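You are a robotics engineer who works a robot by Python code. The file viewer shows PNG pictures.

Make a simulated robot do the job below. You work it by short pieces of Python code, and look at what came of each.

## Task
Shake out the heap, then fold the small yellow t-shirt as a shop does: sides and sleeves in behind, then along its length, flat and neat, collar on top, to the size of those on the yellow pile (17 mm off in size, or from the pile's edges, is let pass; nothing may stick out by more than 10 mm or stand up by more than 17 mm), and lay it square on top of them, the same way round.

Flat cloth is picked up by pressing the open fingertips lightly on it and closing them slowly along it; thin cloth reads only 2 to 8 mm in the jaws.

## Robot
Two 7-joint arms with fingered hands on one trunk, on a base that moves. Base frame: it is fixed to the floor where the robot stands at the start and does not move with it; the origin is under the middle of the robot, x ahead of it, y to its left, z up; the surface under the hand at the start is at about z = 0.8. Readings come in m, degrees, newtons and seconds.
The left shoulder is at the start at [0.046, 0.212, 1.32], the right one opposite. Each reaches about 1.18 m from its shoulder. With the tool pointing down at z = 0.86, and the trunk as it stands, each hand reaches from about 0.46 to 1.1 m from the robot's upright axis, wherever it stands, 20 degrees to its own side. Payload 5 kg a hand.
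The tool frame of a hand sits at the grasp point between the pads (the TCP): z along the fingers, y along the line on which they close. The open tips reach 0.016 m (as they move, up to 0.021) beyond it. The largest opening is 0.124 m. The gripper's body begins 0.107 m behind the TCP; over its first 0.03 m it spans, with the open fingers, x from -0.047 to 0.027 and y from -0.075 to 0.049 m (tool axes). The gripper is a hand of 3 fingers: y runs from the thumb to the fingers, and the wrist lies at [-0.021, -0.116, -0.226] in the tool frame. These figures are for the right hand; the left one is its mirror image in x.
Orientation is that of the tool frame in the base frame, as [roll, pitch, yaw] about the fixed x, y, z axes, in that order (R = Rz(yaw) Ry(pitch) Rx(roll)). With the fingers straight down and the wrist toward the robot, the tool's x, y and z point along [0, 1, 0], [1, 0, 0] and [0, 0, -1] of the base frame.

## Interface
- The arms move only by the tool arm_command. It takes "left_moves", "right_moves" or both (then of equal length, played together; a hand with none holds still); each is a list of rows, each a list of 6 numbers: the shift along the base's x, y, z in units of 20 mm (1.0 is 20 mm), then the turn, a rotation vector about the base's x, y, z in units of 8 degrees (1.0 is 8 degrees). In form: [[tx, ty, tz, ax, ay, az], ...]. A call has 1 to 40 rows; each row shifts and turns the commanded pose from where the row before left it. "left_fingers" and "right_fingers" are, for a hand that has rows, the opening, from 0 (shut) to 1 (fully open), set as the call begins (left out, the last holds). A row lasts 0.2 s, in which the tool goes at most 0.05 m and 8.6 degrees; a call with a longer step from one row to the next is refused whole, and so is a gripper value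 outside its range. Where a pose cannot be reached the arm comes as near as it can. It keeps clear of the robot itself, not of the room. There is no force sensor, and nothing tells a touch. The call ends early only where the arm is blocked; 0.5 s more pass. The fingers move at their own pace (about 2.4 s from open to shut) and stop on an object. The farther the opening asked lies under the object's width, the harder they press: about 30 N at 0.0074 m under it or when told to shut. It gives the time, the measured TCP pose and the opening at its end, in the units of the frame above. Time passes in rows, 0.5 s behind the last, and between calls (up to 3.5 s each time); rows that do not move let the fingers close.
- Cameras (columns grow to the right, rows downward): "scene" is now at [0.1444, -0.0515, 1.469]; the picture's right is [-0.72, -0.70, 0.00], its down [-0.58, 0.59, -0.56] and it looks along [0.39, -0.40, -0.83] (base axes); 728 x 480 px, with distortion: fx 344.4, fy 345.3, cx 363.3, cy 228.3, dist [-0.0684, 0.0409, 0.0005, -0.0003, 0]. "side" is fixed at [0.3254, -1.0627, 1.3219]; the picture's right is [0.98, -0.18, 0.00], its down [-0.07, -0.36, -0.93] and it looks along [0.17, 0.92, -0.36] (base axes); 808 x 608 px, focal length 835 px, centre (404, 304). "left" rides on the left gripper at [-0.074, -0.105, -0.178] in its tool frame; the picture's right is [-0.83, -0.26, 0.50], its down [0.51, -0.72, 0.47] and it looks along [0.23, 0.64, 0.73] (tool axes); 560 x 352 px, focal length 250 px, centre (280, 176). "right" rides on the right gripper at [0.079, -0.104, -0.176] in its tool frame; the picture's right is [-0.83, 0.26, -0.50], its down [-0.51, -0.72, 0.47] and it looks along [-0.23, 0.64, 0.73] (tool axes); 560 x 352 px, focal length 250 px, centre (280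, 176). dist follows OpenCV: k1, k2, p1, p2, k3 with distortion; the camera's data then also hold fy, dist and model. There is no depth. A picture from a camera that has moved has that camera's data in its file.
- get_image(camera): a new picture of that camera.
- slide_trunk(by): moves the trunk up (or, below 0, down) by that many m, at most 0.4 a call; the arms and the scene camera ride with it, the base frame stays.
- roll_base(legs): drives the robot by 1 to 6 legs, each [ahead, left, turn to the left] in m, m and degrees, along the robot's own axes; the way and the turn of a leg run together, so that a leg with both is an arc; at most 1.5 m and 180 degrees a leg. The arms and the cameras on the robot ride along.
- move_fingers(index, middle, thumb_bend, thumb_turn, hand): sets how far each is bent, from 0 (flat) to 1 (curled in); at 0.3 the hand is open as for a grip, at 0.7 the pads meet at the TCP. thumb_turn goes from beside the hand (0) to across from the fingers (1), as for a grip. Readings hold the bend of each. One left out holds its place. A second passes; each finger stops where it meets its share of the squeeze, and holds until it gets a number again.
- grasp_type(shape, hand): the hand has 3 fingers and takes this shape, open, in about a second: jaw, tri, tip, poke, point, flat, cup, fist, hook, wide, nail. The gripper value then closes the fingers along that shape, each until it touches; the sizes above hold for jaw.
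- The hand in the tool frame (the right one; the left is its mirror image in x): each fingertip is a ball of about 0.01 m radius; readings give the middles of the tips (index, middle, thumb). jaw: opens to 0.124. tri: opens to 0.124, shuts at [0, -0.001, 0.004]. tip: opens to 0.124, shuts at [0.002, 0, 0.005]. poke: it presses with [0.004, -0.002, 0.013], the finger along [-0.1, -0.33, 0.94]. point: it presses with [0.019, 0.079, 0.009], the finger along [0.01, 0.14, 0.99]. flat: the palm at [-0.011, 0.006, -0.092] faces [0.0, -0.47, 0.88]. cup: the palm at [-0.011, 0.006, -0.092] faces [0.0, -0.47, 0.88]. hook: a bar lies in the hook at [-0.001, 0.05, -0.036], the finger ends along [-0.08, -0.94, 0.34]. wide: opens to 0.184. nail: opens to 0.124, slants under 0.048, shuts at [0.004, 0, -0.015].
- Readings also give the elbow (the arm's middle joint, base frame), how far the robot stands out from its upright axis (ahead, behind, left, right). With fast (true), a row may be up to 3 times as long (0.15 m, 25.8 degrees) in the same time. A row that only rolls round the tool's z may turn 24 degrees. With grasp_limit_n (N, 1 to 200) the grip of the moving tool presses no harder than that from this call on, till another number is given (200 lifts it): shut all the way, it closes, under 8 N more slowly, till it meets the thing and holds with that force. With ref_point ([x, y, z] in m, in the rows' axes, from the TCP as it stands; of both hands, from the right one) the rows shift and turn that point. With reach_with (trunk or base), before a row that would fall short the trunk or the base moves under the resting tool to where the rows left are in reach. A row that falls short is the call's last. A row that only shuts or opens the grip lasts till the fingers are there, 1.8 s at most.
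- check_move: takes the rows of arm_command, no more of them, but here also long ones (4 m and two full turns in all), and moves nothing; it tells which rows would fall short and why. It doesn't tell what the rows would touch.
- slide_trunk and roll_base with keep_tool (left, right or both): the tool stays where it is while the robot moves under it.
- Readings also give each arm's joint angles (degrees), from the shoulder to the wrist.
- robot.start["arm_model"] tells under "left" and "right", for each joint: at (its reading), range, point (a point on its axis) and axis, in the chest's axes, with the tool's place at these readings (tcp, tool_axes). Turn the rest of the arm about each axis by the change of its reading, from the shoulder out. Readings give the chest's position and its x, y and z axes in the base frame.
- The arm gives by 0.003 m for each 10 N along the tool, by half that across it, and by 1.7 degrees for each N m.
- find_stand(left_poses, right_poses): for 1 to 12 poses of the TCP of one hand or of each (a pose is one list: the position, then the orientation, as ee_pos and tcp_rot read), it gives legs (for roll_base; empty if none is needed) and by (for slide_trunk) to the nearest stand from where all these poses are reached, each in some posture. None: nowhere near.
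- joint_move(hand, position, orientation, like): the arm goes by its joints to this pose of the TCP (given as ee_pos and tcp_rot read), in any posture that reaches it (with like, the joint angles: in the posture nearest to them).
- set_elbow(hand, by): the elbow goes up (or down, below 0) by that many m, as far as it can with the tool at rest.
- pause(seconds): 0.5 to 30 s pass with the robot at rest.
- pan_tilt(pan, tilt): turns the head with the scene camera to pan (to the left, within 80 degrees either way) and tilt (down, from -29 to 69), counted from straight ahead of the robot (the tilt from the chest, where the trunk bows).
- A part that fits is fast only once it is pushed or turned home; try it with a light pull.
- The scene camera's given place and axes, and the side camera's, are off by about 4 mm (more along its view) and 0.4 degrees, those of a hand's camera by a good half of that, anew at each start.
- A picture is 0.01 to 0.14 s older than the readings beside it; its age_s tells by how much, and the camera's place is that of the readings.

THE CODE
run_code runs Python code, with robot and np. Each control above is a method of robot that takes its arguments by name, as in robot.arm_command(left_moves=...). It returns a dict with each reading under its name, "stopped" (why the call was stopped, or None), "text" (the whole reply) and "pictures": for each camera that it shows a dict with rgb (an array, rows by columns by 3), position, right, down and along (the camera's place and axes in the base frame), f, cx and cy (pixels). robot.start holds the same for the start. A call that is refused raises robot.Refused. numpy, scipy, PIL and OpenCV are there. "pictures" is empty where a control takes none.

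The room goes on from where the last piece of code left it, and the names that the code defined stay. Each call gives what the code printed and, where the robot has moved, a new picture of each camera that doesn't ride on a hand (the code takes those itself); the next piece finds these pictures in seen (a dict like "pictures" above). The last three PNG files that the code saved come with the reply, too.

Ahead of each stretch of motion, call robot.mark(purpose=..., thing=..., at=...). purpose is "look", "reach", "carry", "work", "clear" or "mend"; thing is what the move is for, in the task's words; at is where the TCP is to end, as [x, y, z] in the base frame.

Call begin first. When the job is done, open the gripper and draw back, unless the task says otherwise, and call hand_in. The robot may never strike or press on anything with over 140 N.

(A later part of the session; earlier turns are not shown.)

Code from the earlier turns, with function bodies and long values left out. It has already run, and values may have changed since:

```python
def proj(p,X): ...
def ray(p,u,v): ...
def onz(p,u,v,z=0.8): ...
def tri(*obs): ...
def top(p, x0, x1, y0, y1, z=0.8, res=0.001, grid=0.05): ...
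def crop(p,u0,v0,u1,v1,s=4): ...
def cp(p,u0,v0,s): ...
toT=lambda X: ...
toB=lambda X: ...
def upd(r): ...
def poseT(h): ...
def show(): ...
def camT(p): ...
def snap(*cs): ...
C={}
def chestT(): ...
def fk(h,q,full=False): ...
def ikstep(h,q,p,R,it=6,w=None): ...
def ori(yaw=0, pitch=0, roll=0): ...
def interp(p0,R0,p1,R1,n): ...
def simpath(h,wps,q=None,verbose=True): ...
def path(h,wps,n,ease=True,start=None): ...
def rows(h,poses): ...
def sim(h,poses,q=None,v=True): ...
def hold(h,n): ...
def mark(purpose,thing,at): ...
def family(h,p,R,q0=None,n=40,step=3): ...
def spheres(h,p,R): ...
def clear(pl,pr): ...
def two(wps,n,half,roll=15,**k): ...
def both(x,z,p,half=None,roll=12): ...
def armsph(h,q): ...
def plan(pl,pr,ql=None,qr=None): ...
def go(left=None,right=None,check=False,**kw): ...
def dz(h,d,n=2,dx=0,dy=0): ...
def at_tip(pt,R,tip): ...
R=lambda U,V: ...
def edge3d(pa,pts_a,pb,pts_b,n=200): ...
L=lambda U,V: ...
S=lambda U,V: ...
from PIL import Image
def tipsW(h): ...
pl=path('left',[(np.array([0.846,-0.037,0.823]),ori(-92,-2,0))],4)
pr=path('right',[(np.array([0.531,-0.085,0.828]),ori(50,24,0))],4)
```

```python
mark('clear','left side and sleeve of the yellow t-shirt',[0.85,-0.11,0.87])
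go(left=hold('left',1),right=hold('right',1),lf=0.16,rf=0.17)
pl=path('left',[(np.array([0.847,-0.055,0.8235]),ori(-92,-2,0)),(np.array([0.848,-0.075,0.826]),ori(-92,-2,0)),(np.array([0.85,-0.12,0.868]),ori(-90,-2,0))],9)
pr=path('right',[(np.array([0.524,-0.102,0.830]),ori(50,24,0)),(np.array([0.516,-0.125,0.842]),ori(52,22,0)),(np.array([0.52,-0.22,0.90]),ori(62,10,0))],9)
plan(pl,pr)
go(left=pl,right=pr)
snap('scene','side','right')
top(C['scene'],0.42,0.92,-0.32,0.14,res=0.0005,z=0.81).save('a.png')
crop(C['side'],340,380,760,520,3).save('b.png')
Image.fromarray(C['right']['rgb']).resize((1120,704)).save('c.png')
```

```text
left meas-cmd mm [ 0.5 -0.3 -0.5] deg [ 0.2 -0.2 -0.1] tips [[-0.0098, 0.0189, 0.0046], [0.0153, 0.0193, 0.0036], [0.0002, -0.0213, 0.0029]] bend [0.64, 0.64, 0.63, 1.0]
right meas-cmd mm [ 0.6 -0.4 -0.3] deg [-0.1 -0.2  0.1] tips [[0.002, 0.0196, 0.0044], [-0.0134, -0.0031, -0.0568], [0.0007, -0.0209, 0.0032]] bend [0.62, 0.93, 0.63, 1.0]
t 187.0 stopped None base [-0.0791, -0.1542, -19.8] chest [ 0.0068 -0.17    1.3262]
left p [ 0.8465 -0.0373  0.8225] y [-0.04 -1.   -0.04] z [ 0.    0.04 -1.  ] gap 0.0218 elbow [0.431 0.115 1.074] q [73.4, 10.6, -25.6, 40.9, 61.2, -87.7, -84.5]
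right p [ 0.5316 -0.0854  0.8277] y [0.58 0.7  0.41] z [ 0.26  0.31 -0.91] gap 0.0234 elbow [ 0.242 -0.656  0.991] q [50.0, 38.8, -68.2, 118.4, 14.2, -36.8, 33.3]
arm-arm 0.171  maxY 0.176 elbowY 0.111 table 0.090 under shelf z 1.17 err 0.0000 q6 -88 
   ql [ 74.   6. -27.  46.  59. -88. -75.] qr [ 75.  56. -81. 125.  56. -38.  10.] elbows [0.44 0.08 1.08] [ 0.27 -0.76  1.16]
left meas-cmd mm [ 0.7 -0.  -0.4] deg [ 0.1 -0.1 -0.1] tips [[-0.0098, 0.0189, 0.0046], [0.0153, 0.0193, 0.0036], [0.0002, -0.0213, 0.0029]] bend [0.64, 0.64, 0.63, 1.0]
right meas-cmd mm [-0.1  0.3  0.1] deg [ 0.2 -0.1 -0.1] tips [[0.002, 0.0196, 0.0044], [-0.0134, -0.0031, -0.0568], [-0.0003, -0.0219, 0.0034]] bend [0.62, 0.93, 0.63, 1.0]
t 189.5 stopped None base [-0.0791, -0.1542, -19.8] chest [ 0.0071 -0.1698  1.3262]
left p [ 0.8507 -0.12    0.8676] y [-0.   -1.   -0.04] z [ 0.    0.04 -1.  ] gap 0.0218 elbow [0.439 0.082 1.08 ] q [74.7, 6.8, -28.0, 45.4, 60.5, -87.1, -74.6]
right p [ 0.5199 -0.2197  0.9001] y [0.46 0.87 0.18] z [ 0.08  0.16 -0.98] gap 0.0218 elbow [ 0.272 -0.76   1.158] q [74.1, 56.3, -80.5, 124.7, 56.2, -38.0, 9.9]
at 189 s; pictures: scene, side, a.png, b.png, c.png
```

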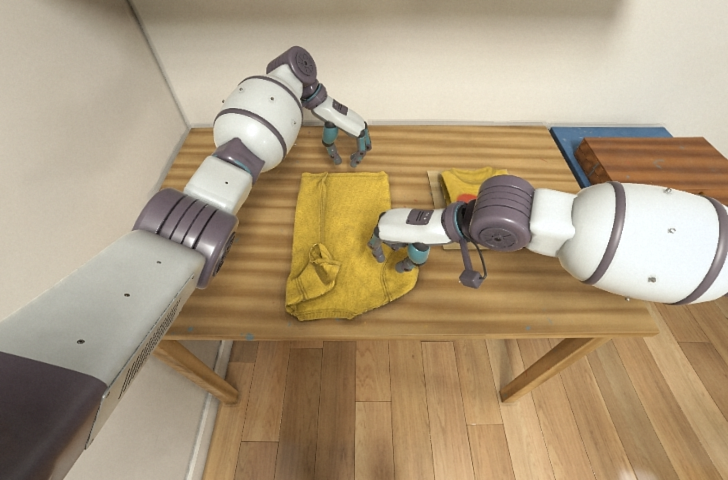

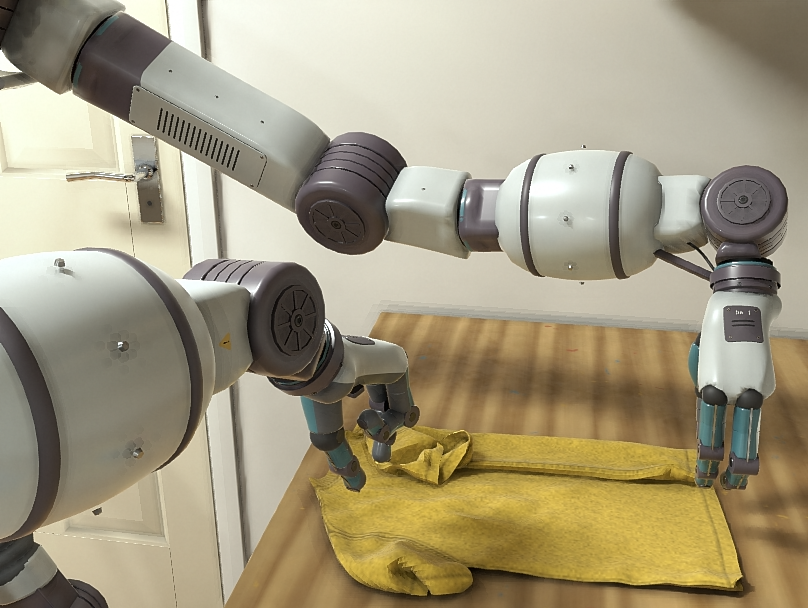

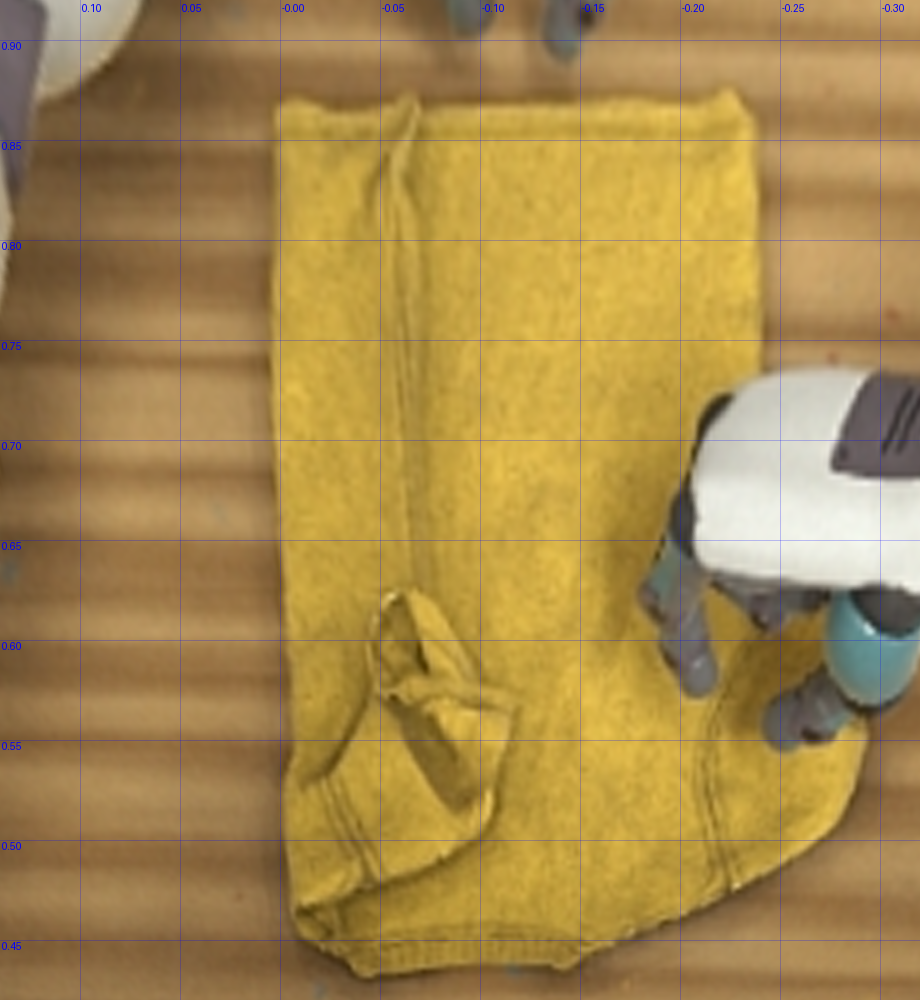

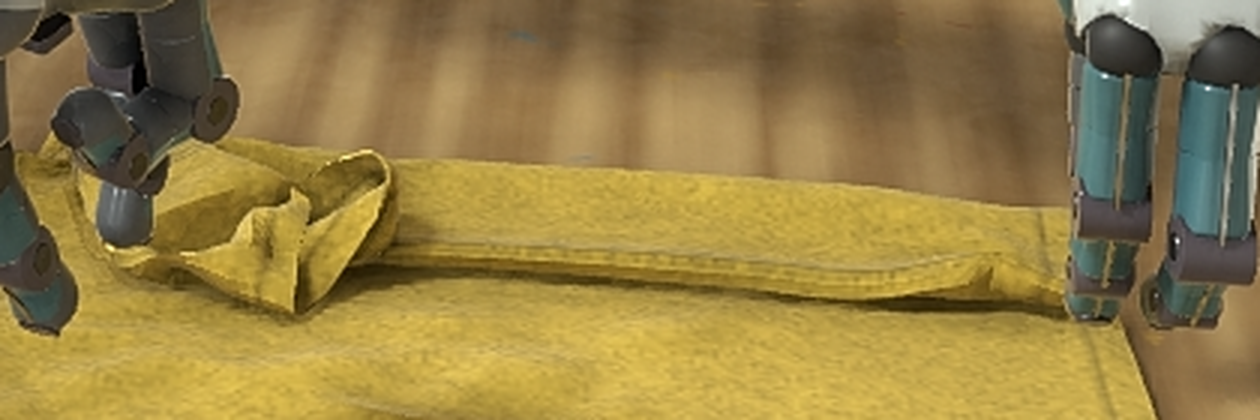

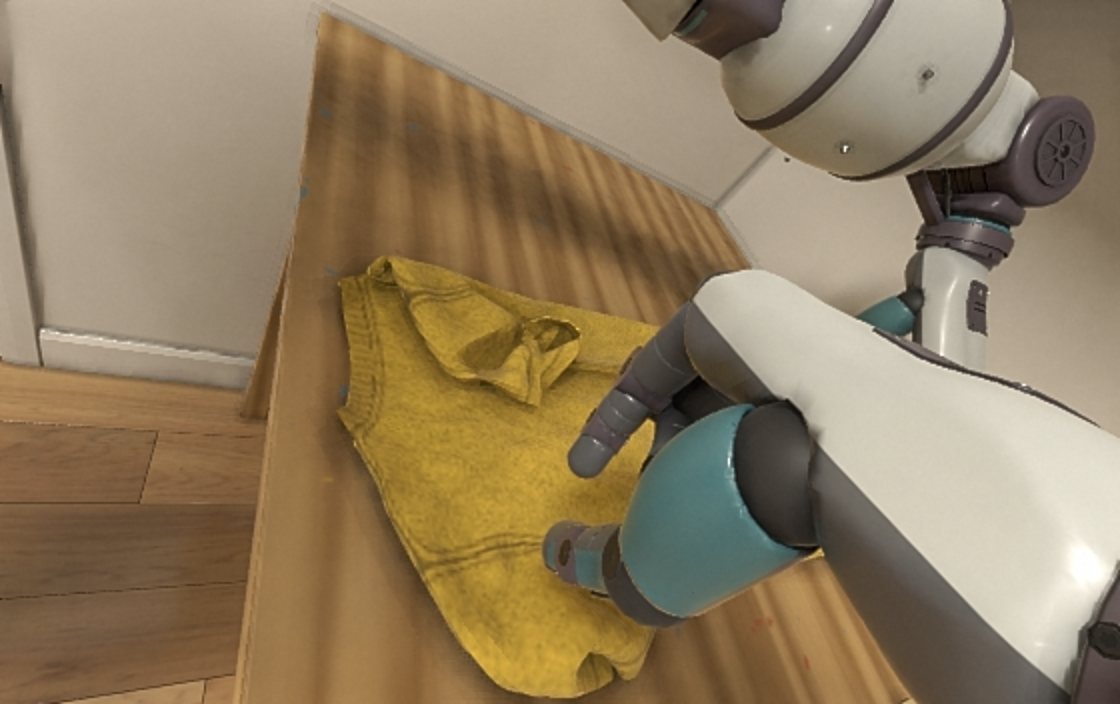

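```python
crop(C['right'],170,120,310,220,9).save('a.png')
crop(C['side'],370,410,490,500,10).save('b.png')
crop(C['scene'],280,230,360,325,10).save('c.png')
```

```text
at 189 s; pictures: a.png, b.png, c.png
```

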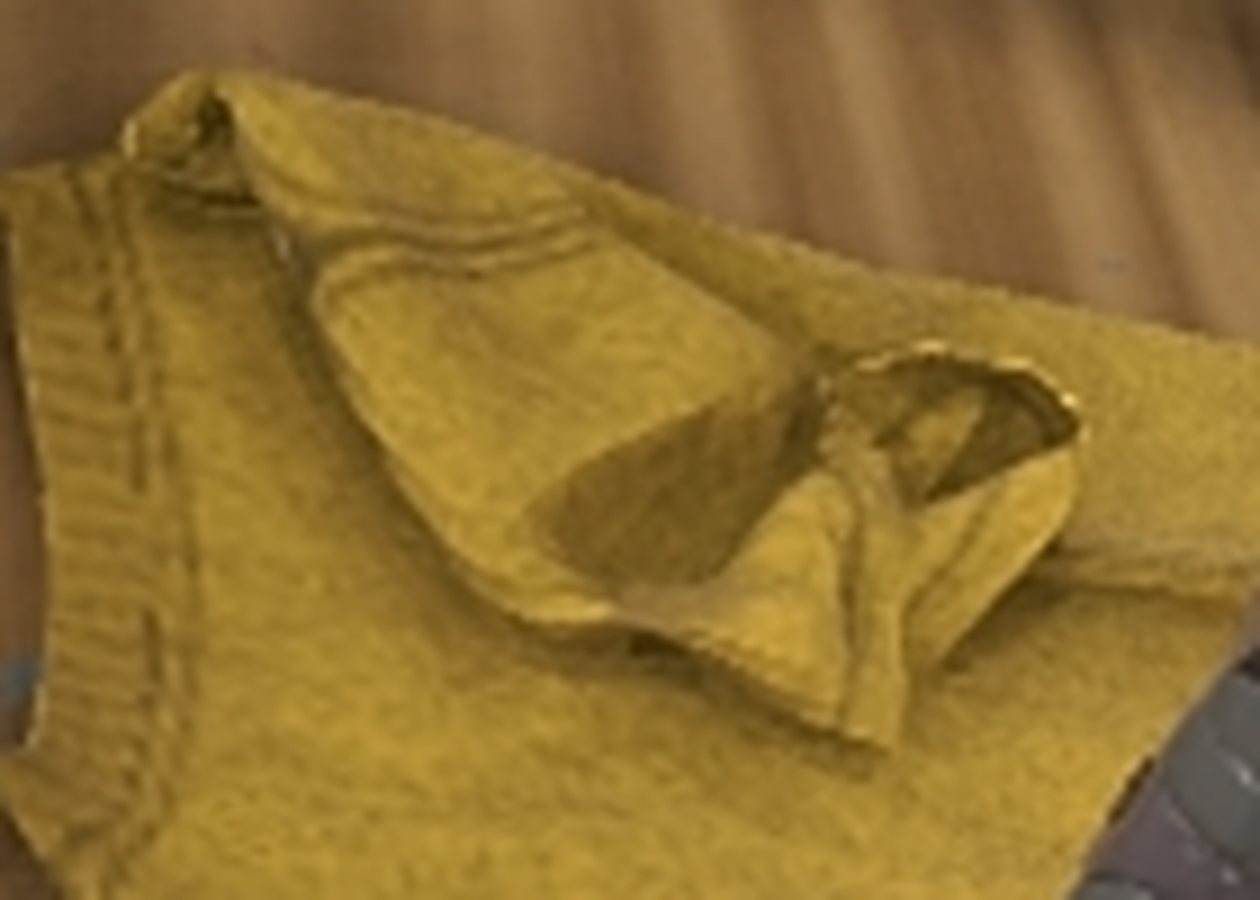

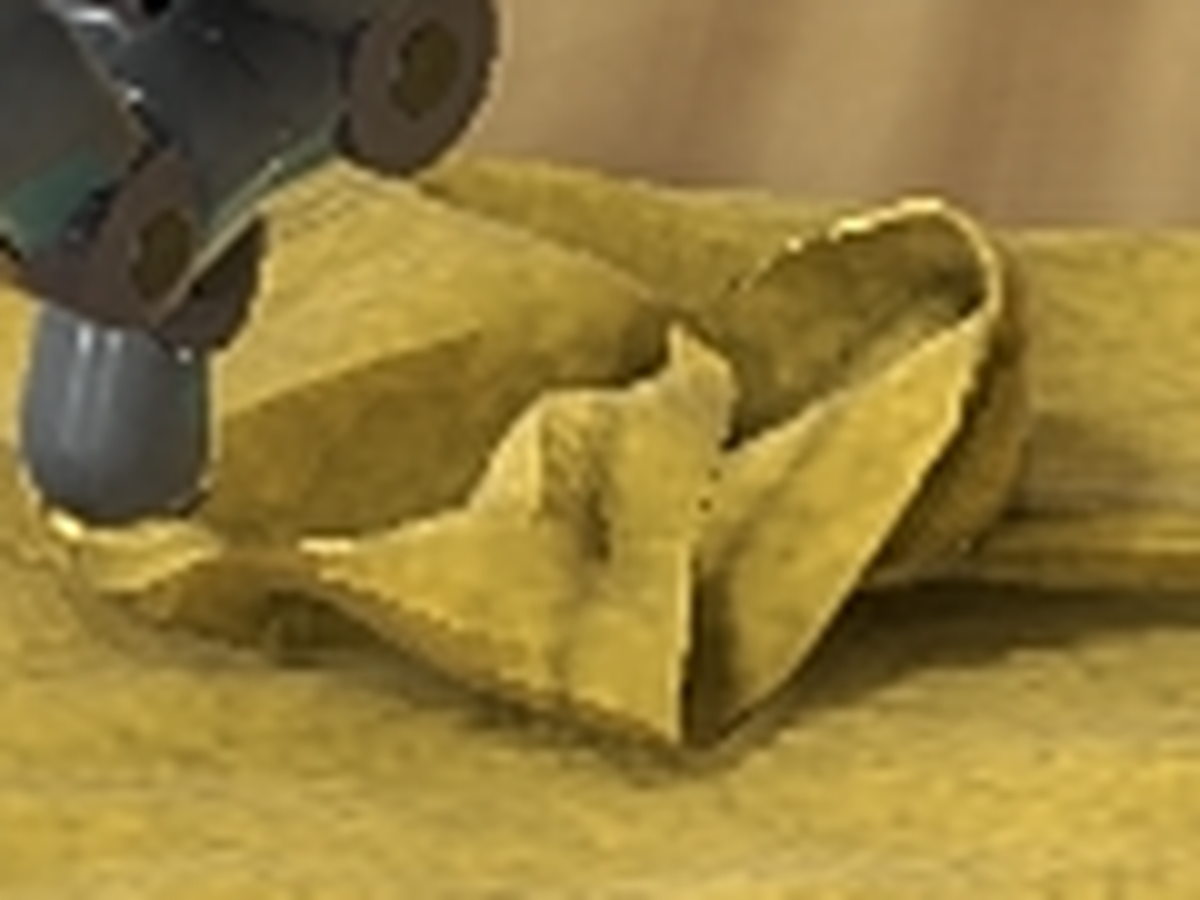

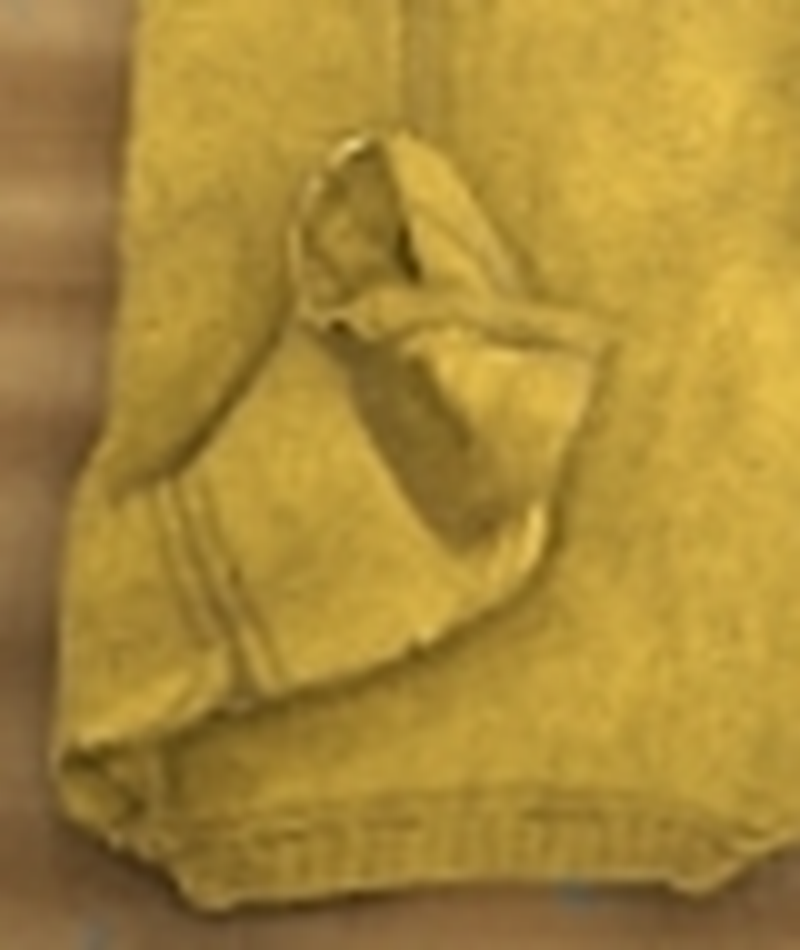

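```python
rc=cp(C['right'],170,120,9); sd=cp(C['side'],370,410,10); sc=cp(C['scene'],280,230,10)
for nm,obs in [('topcorner',[rc(890,750),sd(685,745),sc(612,340)]),
 ('rimkink',[rc(825,385),sd(678,325),sc(335,322)]),
 ('loopfar',[rc(1080,430),sd(995,290),sc(395,135)]),
 ('looptop',[rc(940,345),sd(860,220),sc(300,200)]),
 ('bump',[rc(825,470),sd(545,395),sc(415,350)]),
 ('pinch',[rc(600,610),sd(320,545),sc(540,510)]),
 ('armhole',[rc(590,215),sc(175,480)]),
 ('shtip',[rc(315,285),sc(255,700)]),
 ('foldtop',[rc(215,80),sc(75,750)]),
 ('rimcross',[rc(925,505),sd(725,450),sc(425,290)])]:
    p,e=tri(*obs); print(nm,p.round(4),[np.round(x,1).tolist() for x in e])
```

```text
topcorner [ 0.5724 -0.1152  0.807 ] [[-0.2, 3.4], [-1.8, -1.6], [-1.5, -1.0]]
rimkink [ 0.5639 -0.055   0.8252] [[0.2, 3.8], [-1.4, -2.8], [-1.4, -0.4]]
loopfar [ 0.6025 -0.0681  0.8415] [[-0.2, 3.2], [-0.4, -3.1], [-0.9, -0.1]]
looptop [ 0.5851 -0.0474  0.8364] [[1.5, 2.6], [-0.4, -2.5], [-1.0, 1.0]]
bump [ 0.5542 -0.0763  0.8285] [[-1.6, 2.9], [1.0, -3.5], [-0.3, -0.3]]
pinch [ 0.5246 -0.0994  0.8142] [[3.1, 3.1], [-5.9, 1.0], [-2.6, -1.2]]
armhole [ 0.5187 -0.0289  0.8336] [[-0.5, 0.1], [0.0, -0.4]]
shtip [ 0.4739 -0.049   0.8232] [[-1.5, 0.2], [-0.1, -1.0]]
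foldtop [ 0.4593 -0.0143  0.8283] [[-1.0, 0.1], [-0.0, -0.6]]
rimcross [ 0.5746 -0.0767  0.824 ] [[-2.5, 3.1], [0.8, -3.8], [-0.3, -1.0]]
at 189 s; pictures: none, as the robot has not moved
```

```python
Rr=ori(12,-5,0)
pr=path('right',[(np.array([0.555,-0.125,0.885]),ori(28,0,0)),(np.array([0.572,-0.094,0.855]),Rr),(np.array([0.572,-0.094,0.8215]),Rr)],12)
plan(hold('left',12),pr)
pr2=path('right',[(np.array([0.555,-0.135,0.826]),ori(-25,-12,0))],5,start=pr[-1])
plan(hold('left',17),pr+pr2)
```

```text
arm-arm 0.038  maxY 0.148 elbowY 0.083 table 0.103 under shelf z 1.17 err 0.0000 q6 -87 
   ql [ 75.   7. -28.  46.  61. -87. -74.] qr [ 66.  26. -76. 111.  23. -83.  66.] elbows [0.44 0.08 1.08] [ 0.36 -0.56  1.03]
arm-arm 0.038  maxY 0.148 elbowY 0.083 table 0.103 under shelf z 1.17 err 0.0000 q6 -106 
   ql [ 75.   7. -28.  46.  61. -87. -74.] qr [  61.   23.  -68.  111.   23. -106.   92.] elbows [0.44 0.08 1.08] [ 0.34 -0.54  0.99]
at 189 s; pictures: none, as the robot has not moved
```

```python
Rr=ori(16,-5,0)
mark('reach','left sleeve cuff of the yellow t-shirt',[0.572,-0.094,0.8215])
pr=path('right',[(np.array([0.555,-0.13,0.885]),ori(30,0,0)),(np.array([0.572,-0.096,0.853]),Rr),(np.array([0.572,-0.096,0.8215]),Rr)],12)
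plan(hold('left',12),pr)
go(right=pr,rf=0.25)
print(tipsW('right'))
snap('scene','side','right')
crop(C['right'],170,120,400,300,5).save('a.png')
crop(C['side'],370,410,490,500,10).save('b.png')
crop(C['scene'],280,230,360,325,10).save('c.png')
```

```text
arm-arm 0.047  maxY 0.148 elbowY 0.083 table 0.103 under shelf z 1.17 err 0.0000 q6 -87 
   ql [ 75.   7. -28.  46.  61. -87. -74.] qr [ 67.  27. -76. 111.  25. -81.  62.] elbows [0.44 0.08 1.08] [ 0.36 -0.57  1.03]
right meas-cmd mm [ 0.  -0.  -0.6] deg [0.1 0.1 0.1] tips [[0.0021, 0.0258, 0.0054], [-0.0134, -0.0031, -0.0568], [-0.0003, -0.0275, 0.0045]] bend [0.6, 0.93, 0.61, 1.0]
t 192.4 stopped None base [-0.0791, -0.1541, -19.8] chest [ 0.007  -0.1699  1.326 ]
left p [ 0.8504 -0.1202  0.8674] y [-0.   -1.   -0.04] z [ 0.    0.04 -1.  ] gap 0.0218 elbow [0.439 0.082 1.08 ] q [74.7, 6.8, -28.0, 45.4, 60.5, -87.1, -74.6]
right p [ 0.572  -0.096   0.8209] y [ 0.96  0.28 -0.09] z [-0.09 -0.02 -1.  ] gap 0.0309 elbow [ 0.364 -0.568  1.034] q [67.4, 27.1, -76.8, 110.8, 25.5, -80.2, 62.6]
[[ 0.5957 -0.087   0.8132]
 [ 0.5777 -0.1084  0.8777]
 [ 0.5454 -0.104   0.8189]]
at 193 s; pictures: scene, side, a.png, b.png, c.png
```

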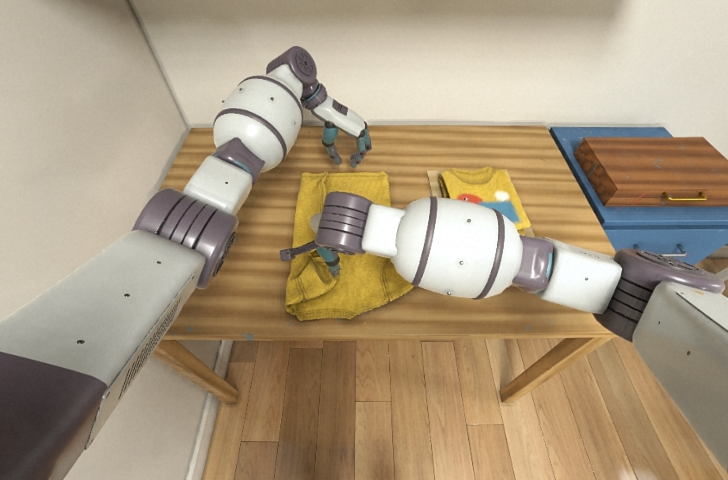

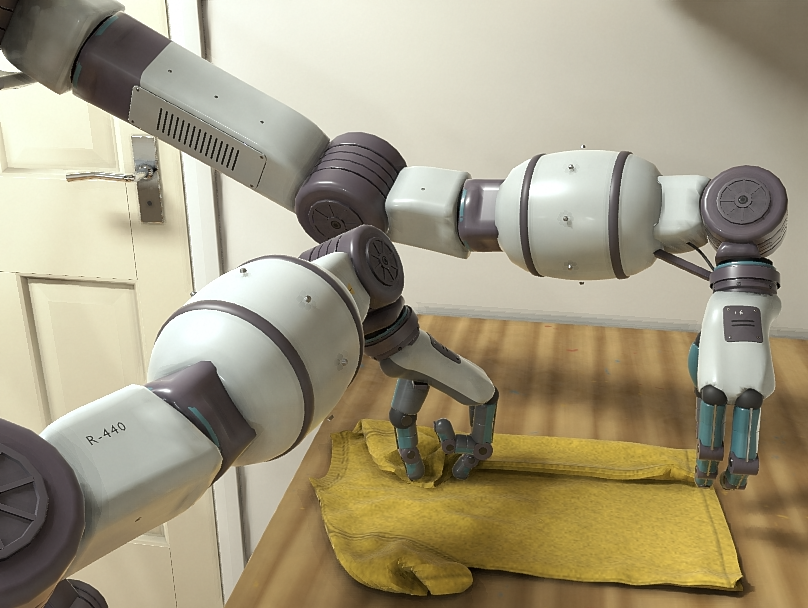

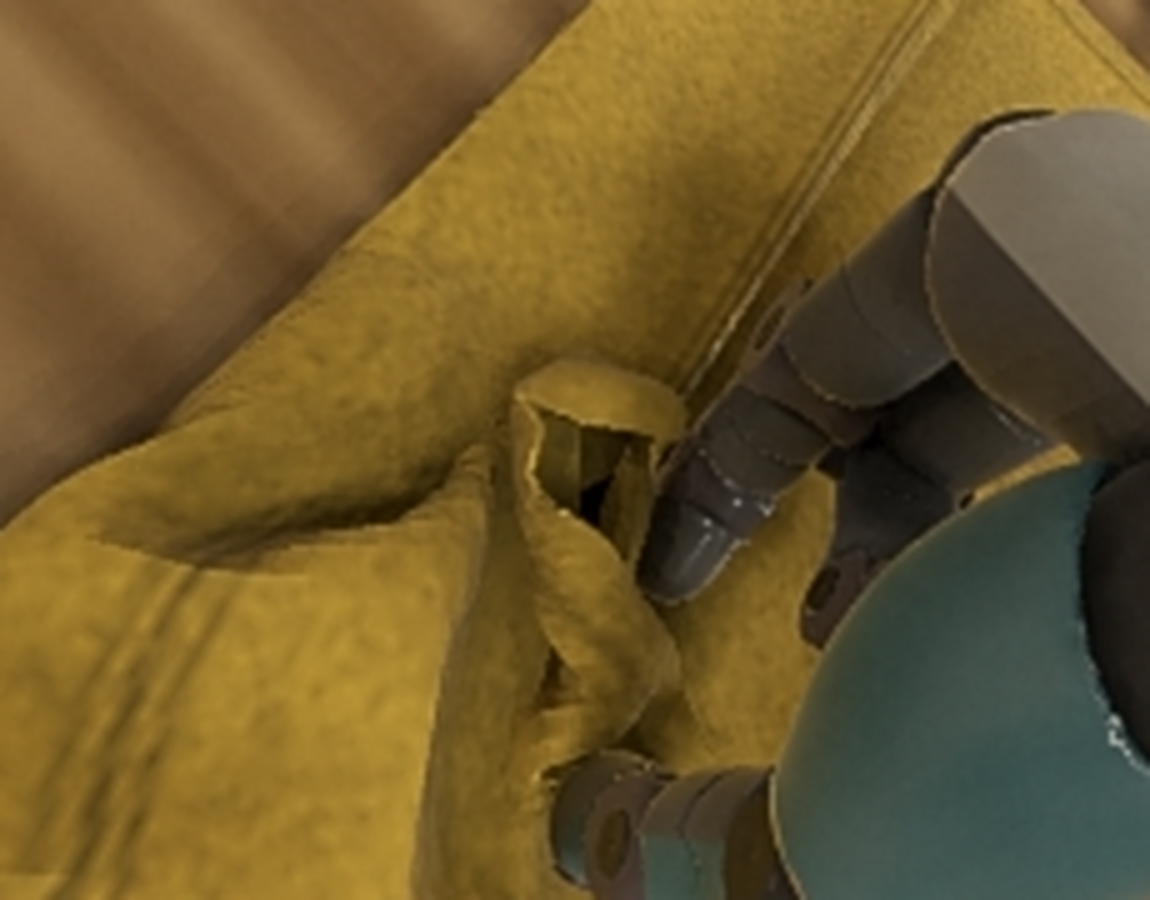

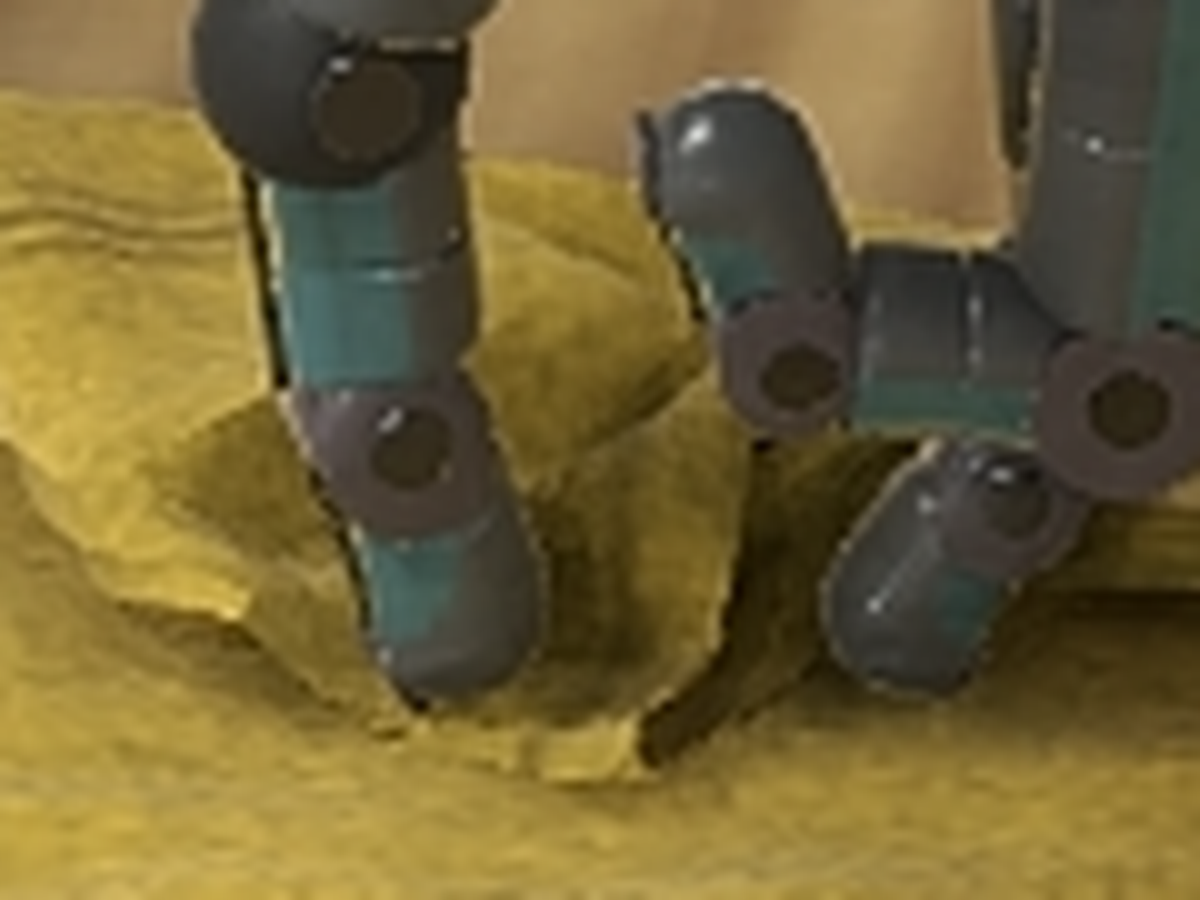

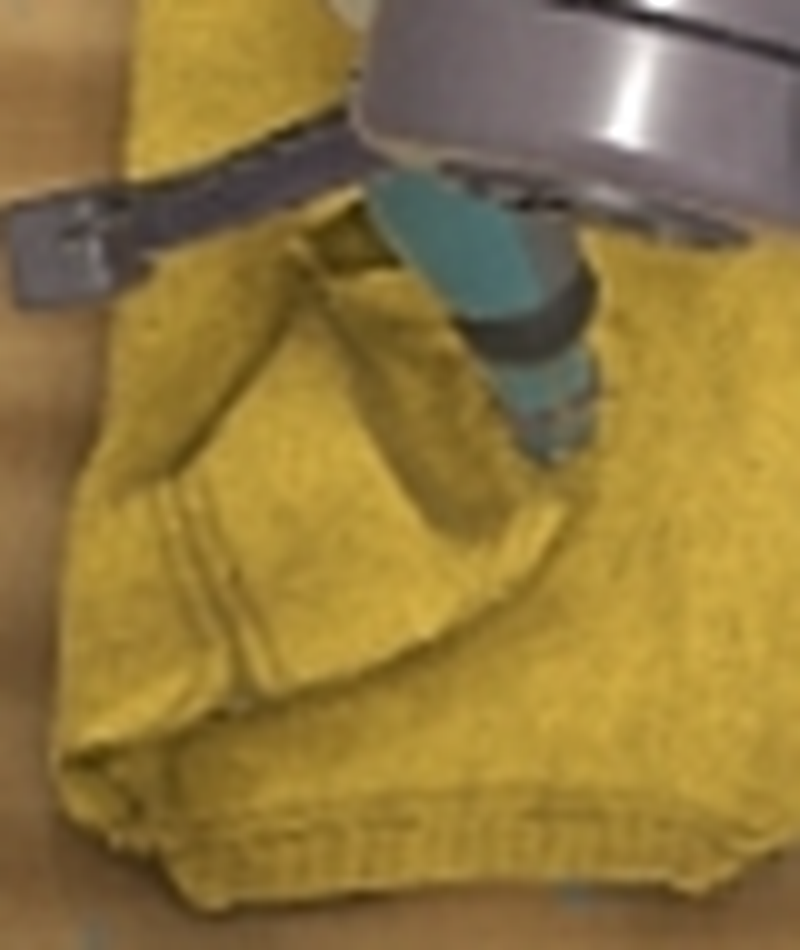

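```python
go(right=hold('right',2),rf=0.12)
go(right=hold('right',2),rf=0.0)
mark('work','left sleeve of the yellow t-shirt',[0.557,-0.135,0.829])
pr=path('right',[(np.array([0.568,-0.108,0.831]),ori(5,-8,0)),(np.array([0.557,-0.135,0.829]),ori(-15,-12,0))],6)
go(right=pr)
snap('scene','side','right')
crop(C['right'],100,100,400,340,4).save('a.png')
crop(C['side'],330,400,510,520,7).save('b.png')
top(C['scene'],0.42,0.92,-0.32,0.14,res=0.0005,z=0.81).save('c.png')
```

```text
right meas-cmd mm [-0.4 -0.2 -1.3] deg [0.  0.2 0.1] tips [[0.0044, 0.009, 0.0033], [-0.0128, -0.0048, -0.0599], [0.0012, -0.0106, 0.0012]] bend [0.71, 0.95, 0.65, 1.0]
t 193.5 stopped None base [-0.0791, -0.1542, -19.8] chest [ 0.0071 -0.1699  1.3259]
left p [ 0.8505 -0.1203  0.8674] y [-0.   -1.   -0.04] z [ 0.    0.04 -1.  ] gap 0.0218 elbow [0.439 0.082 1.08 ] q [74.7, 6.8, -28.0, 45.4, 60.5, -87.1, -74.6]
right p [ 0.5716 -0.0962  0.8202] y [ 0.96  0.28 -0.09] z [-0.09 -0.02 -1.  ] gap 0.0166 elbow [ 0.363 -0.569  1.034] q [67.4, 27.1, -76.8, 110.8, 25.5, -80.2, 62.6]
right meas-cmd mm [-0.3 -0.  -0.6] deg [0.  0.2 0.1] tips [[0.0039, 0.0098, 0.0047], [-0.0132, -0.0032, -0.0714], [0.0009, -0.0099, 0.0025]] bend [0.7, 1.0, 0.68, 1.0]
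t 194.6 stopped None base [-0.0791, -0.1542, -19.8] chest [ 0.007  -0.1699  1.326 ]
left p [ 0.8505 -0.1202  0.8676] y [-0.   -1.   -0.04] z [ 0.    0.04 -1.  ] gap 0.0218 elbow [0.439 0.082 1.08 ] q [74.8, 6.8, -28.0, 45.4, 60.5, -87.1, -74.6]
right p [ 0.5717 -0.096   0.8209] y [ 0.96  0.28 -0.09] z [-0.09 -0.02 -1.  ] gap 0.0073 elbow [ 0.364 -0.568  1.034] q [67.4, 27.1, -76.8, 110.8, 25.5, -80.2, 62.6]
right meas-cmd mm [ 0.2  0.2 -0.8] deg [-0.  -0.1  0.1] tips [[0.0046, 0.0072, 0.003], [-0.0132, -0.0032, -0.0714], [-0.0009, -0.0104, 0.0018]] bend [0.71, 1.0, 0.69, 1.0]
t 196.8 stopped None base [-0.0791, -0.1542, -19.8] chest [ 0.0068 -0.1701  1.3262]
left p [ 0.8504 -0.1203  0.8675] y [-0.   -1.   -0.04] z [ 0.    0.04 -1.  ] gap 0.0218 elbow [0.439 0.082 1.08 ] q [74.7, 6.8, -28.0, 45.4, 60.5, -87.1, -74.6]
right p [ 0.5572 -0.1348  0.8282] y [ 0.95 -0.25 -0.21] z [-0.2   0.05 -0.98] gap 0.0036 elbow [ 0.348 -0.555  1.01 ] q [63.3, 25.1, -70.3, 111.6, 25.6, -100.1, 85.3]
at 197 s; pictures: scene, side, a.png, b.png, c.png
```

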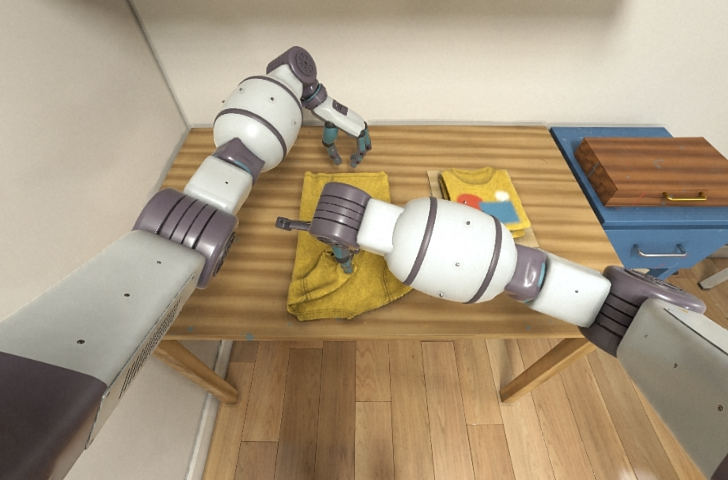

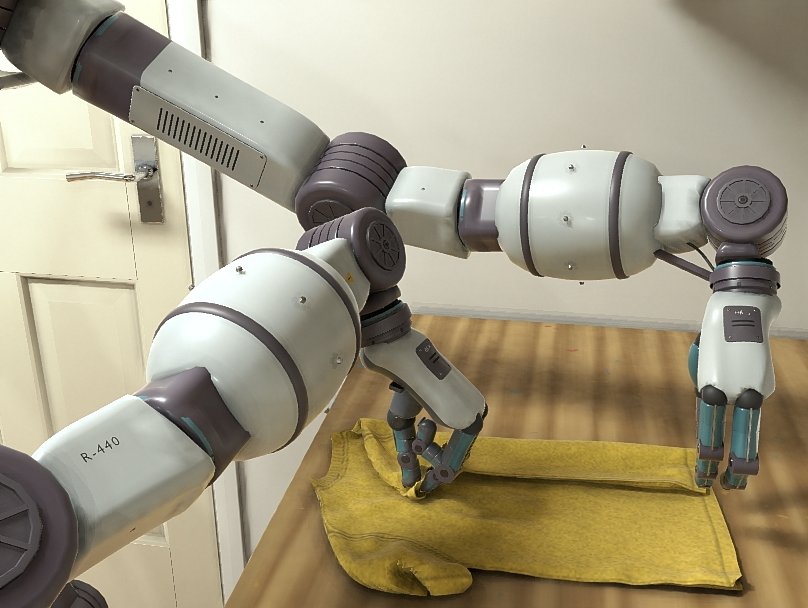

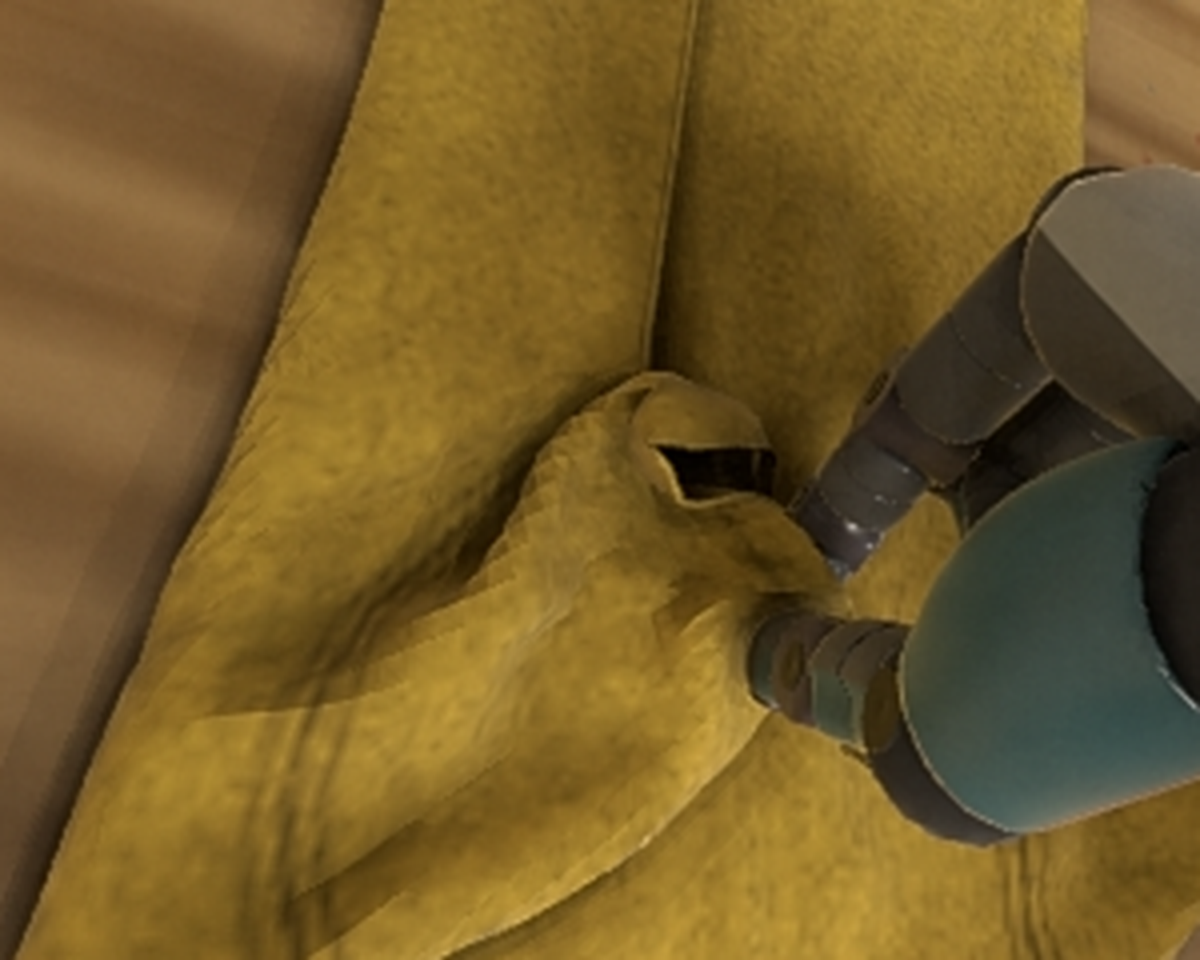

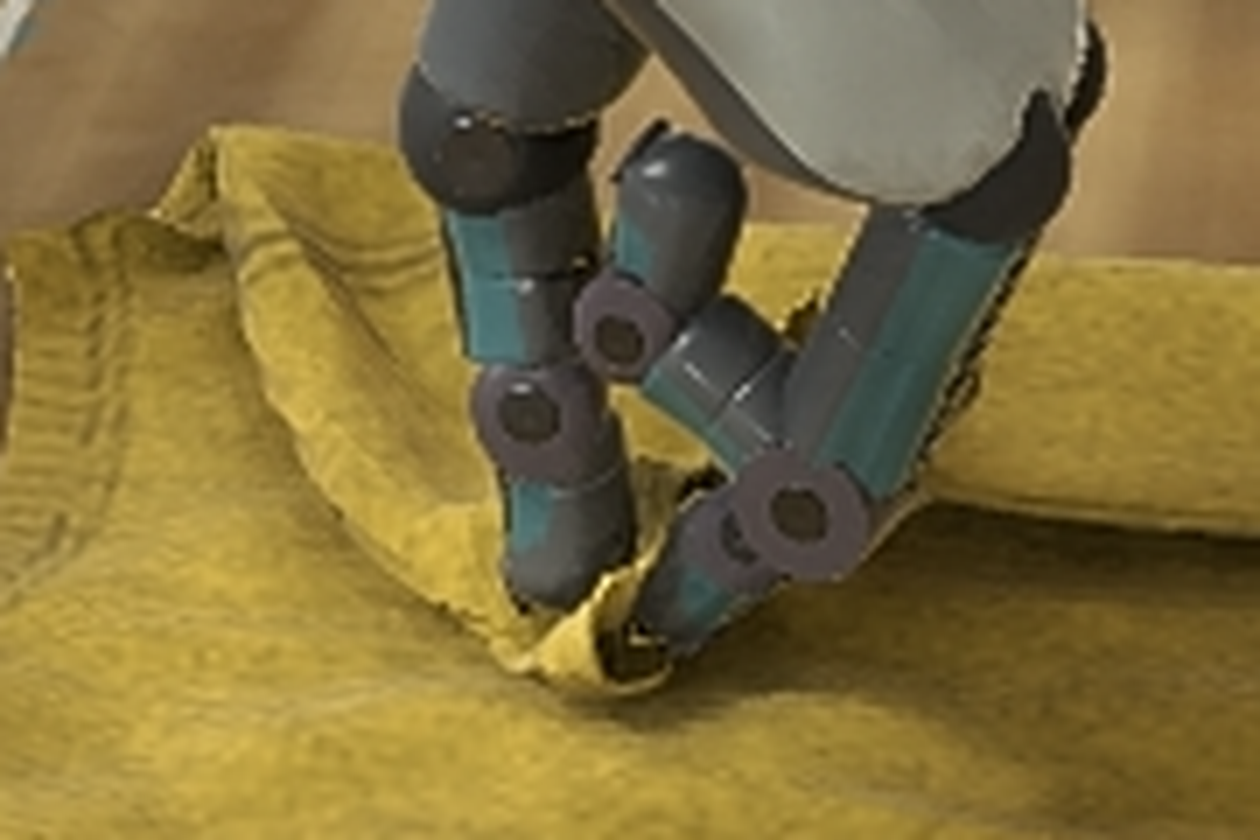

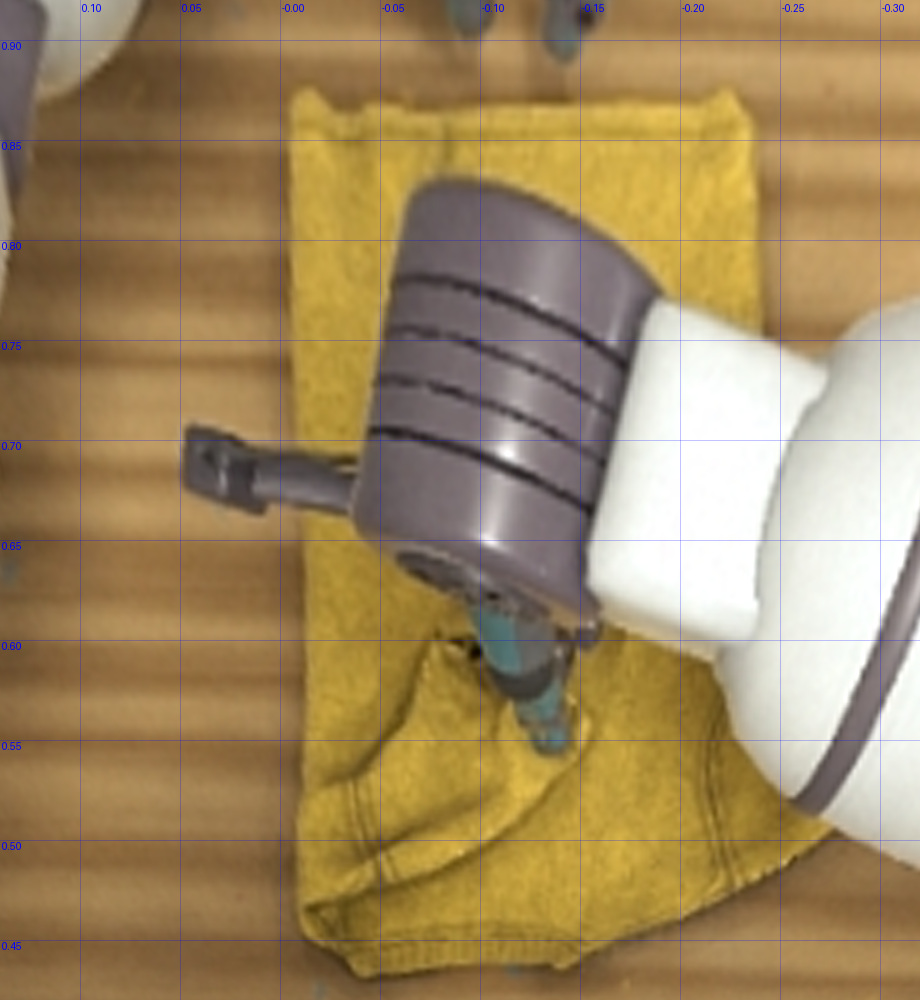

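```python
mark('work','left sleeve of the yellow t-shirt',[0.538,-0.135,0.826])
pr=path('right',[(np.array([0.538,-0.136,0.826]),ori(-22,-12,0))],4)
plan(hold('left',4),pr)
go(right=pr)
snap('scene','side','right')
crop(C['right'],100,100,400,340,4).save('a.png')
crop(C['side'],330,400,510,520,7).save('b.png')
top(C['scene'],0.42,0.92,-0.32,0.14,res=0.0005,z=0.81).save('c.png')
```

```text
arm-arm 0.046  maxY 0.147 elbowY 0.082 table 0.108 under shelf z 1.17 err 0.0000 q6 -105 
   ql [ 75.   7. -28.  46.  61. -87. -74.] qr [  61.   24.  -70.  113.   24. -105.   92.] elbows [0.44 0.08 1.08] [ 0.34 -0.55  1.  ]
right meas-cmd mm [ 0.6 -0.1 -0.5] deg [ 0.1 -0.2 -0.1] tips [[0.0046, 0.0072, 0.003], [-0.0132, -0.0032, -0.0714], [-0.0009, -0.0104, 0.0018]] bend [0.71, 1.0, 0.69, 1.0]
t 198.1 stopped None base [-0.0791, -0.1542, -19.8] chest [ 0.0068 -0.1698  1.3262]
left p [ 0.8505 -0.1202  0.8675] y [-0.   -1.   -0.04] z [ 0.    0.04 -1.  ] gap 0.0218 elbow [0.439 0.082 1.08 ] q [74.7, 6.8, -28.0, 45.4, 60.6, -87.1, -74.6]
right p [ 0.5386 -0.1361  0.8255] y [ 0.91 -0.37 -0.21] z [-0.19  0.08 -0.98] gap 0.0034 elbow [ 0.338 -0.548  0.995] q [60.9, 24.3, -69.5, 113.3, 23.3, -104.8, 92.0]
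at 200 s; pictures: scene, side, a.png, b.png, c.png
```

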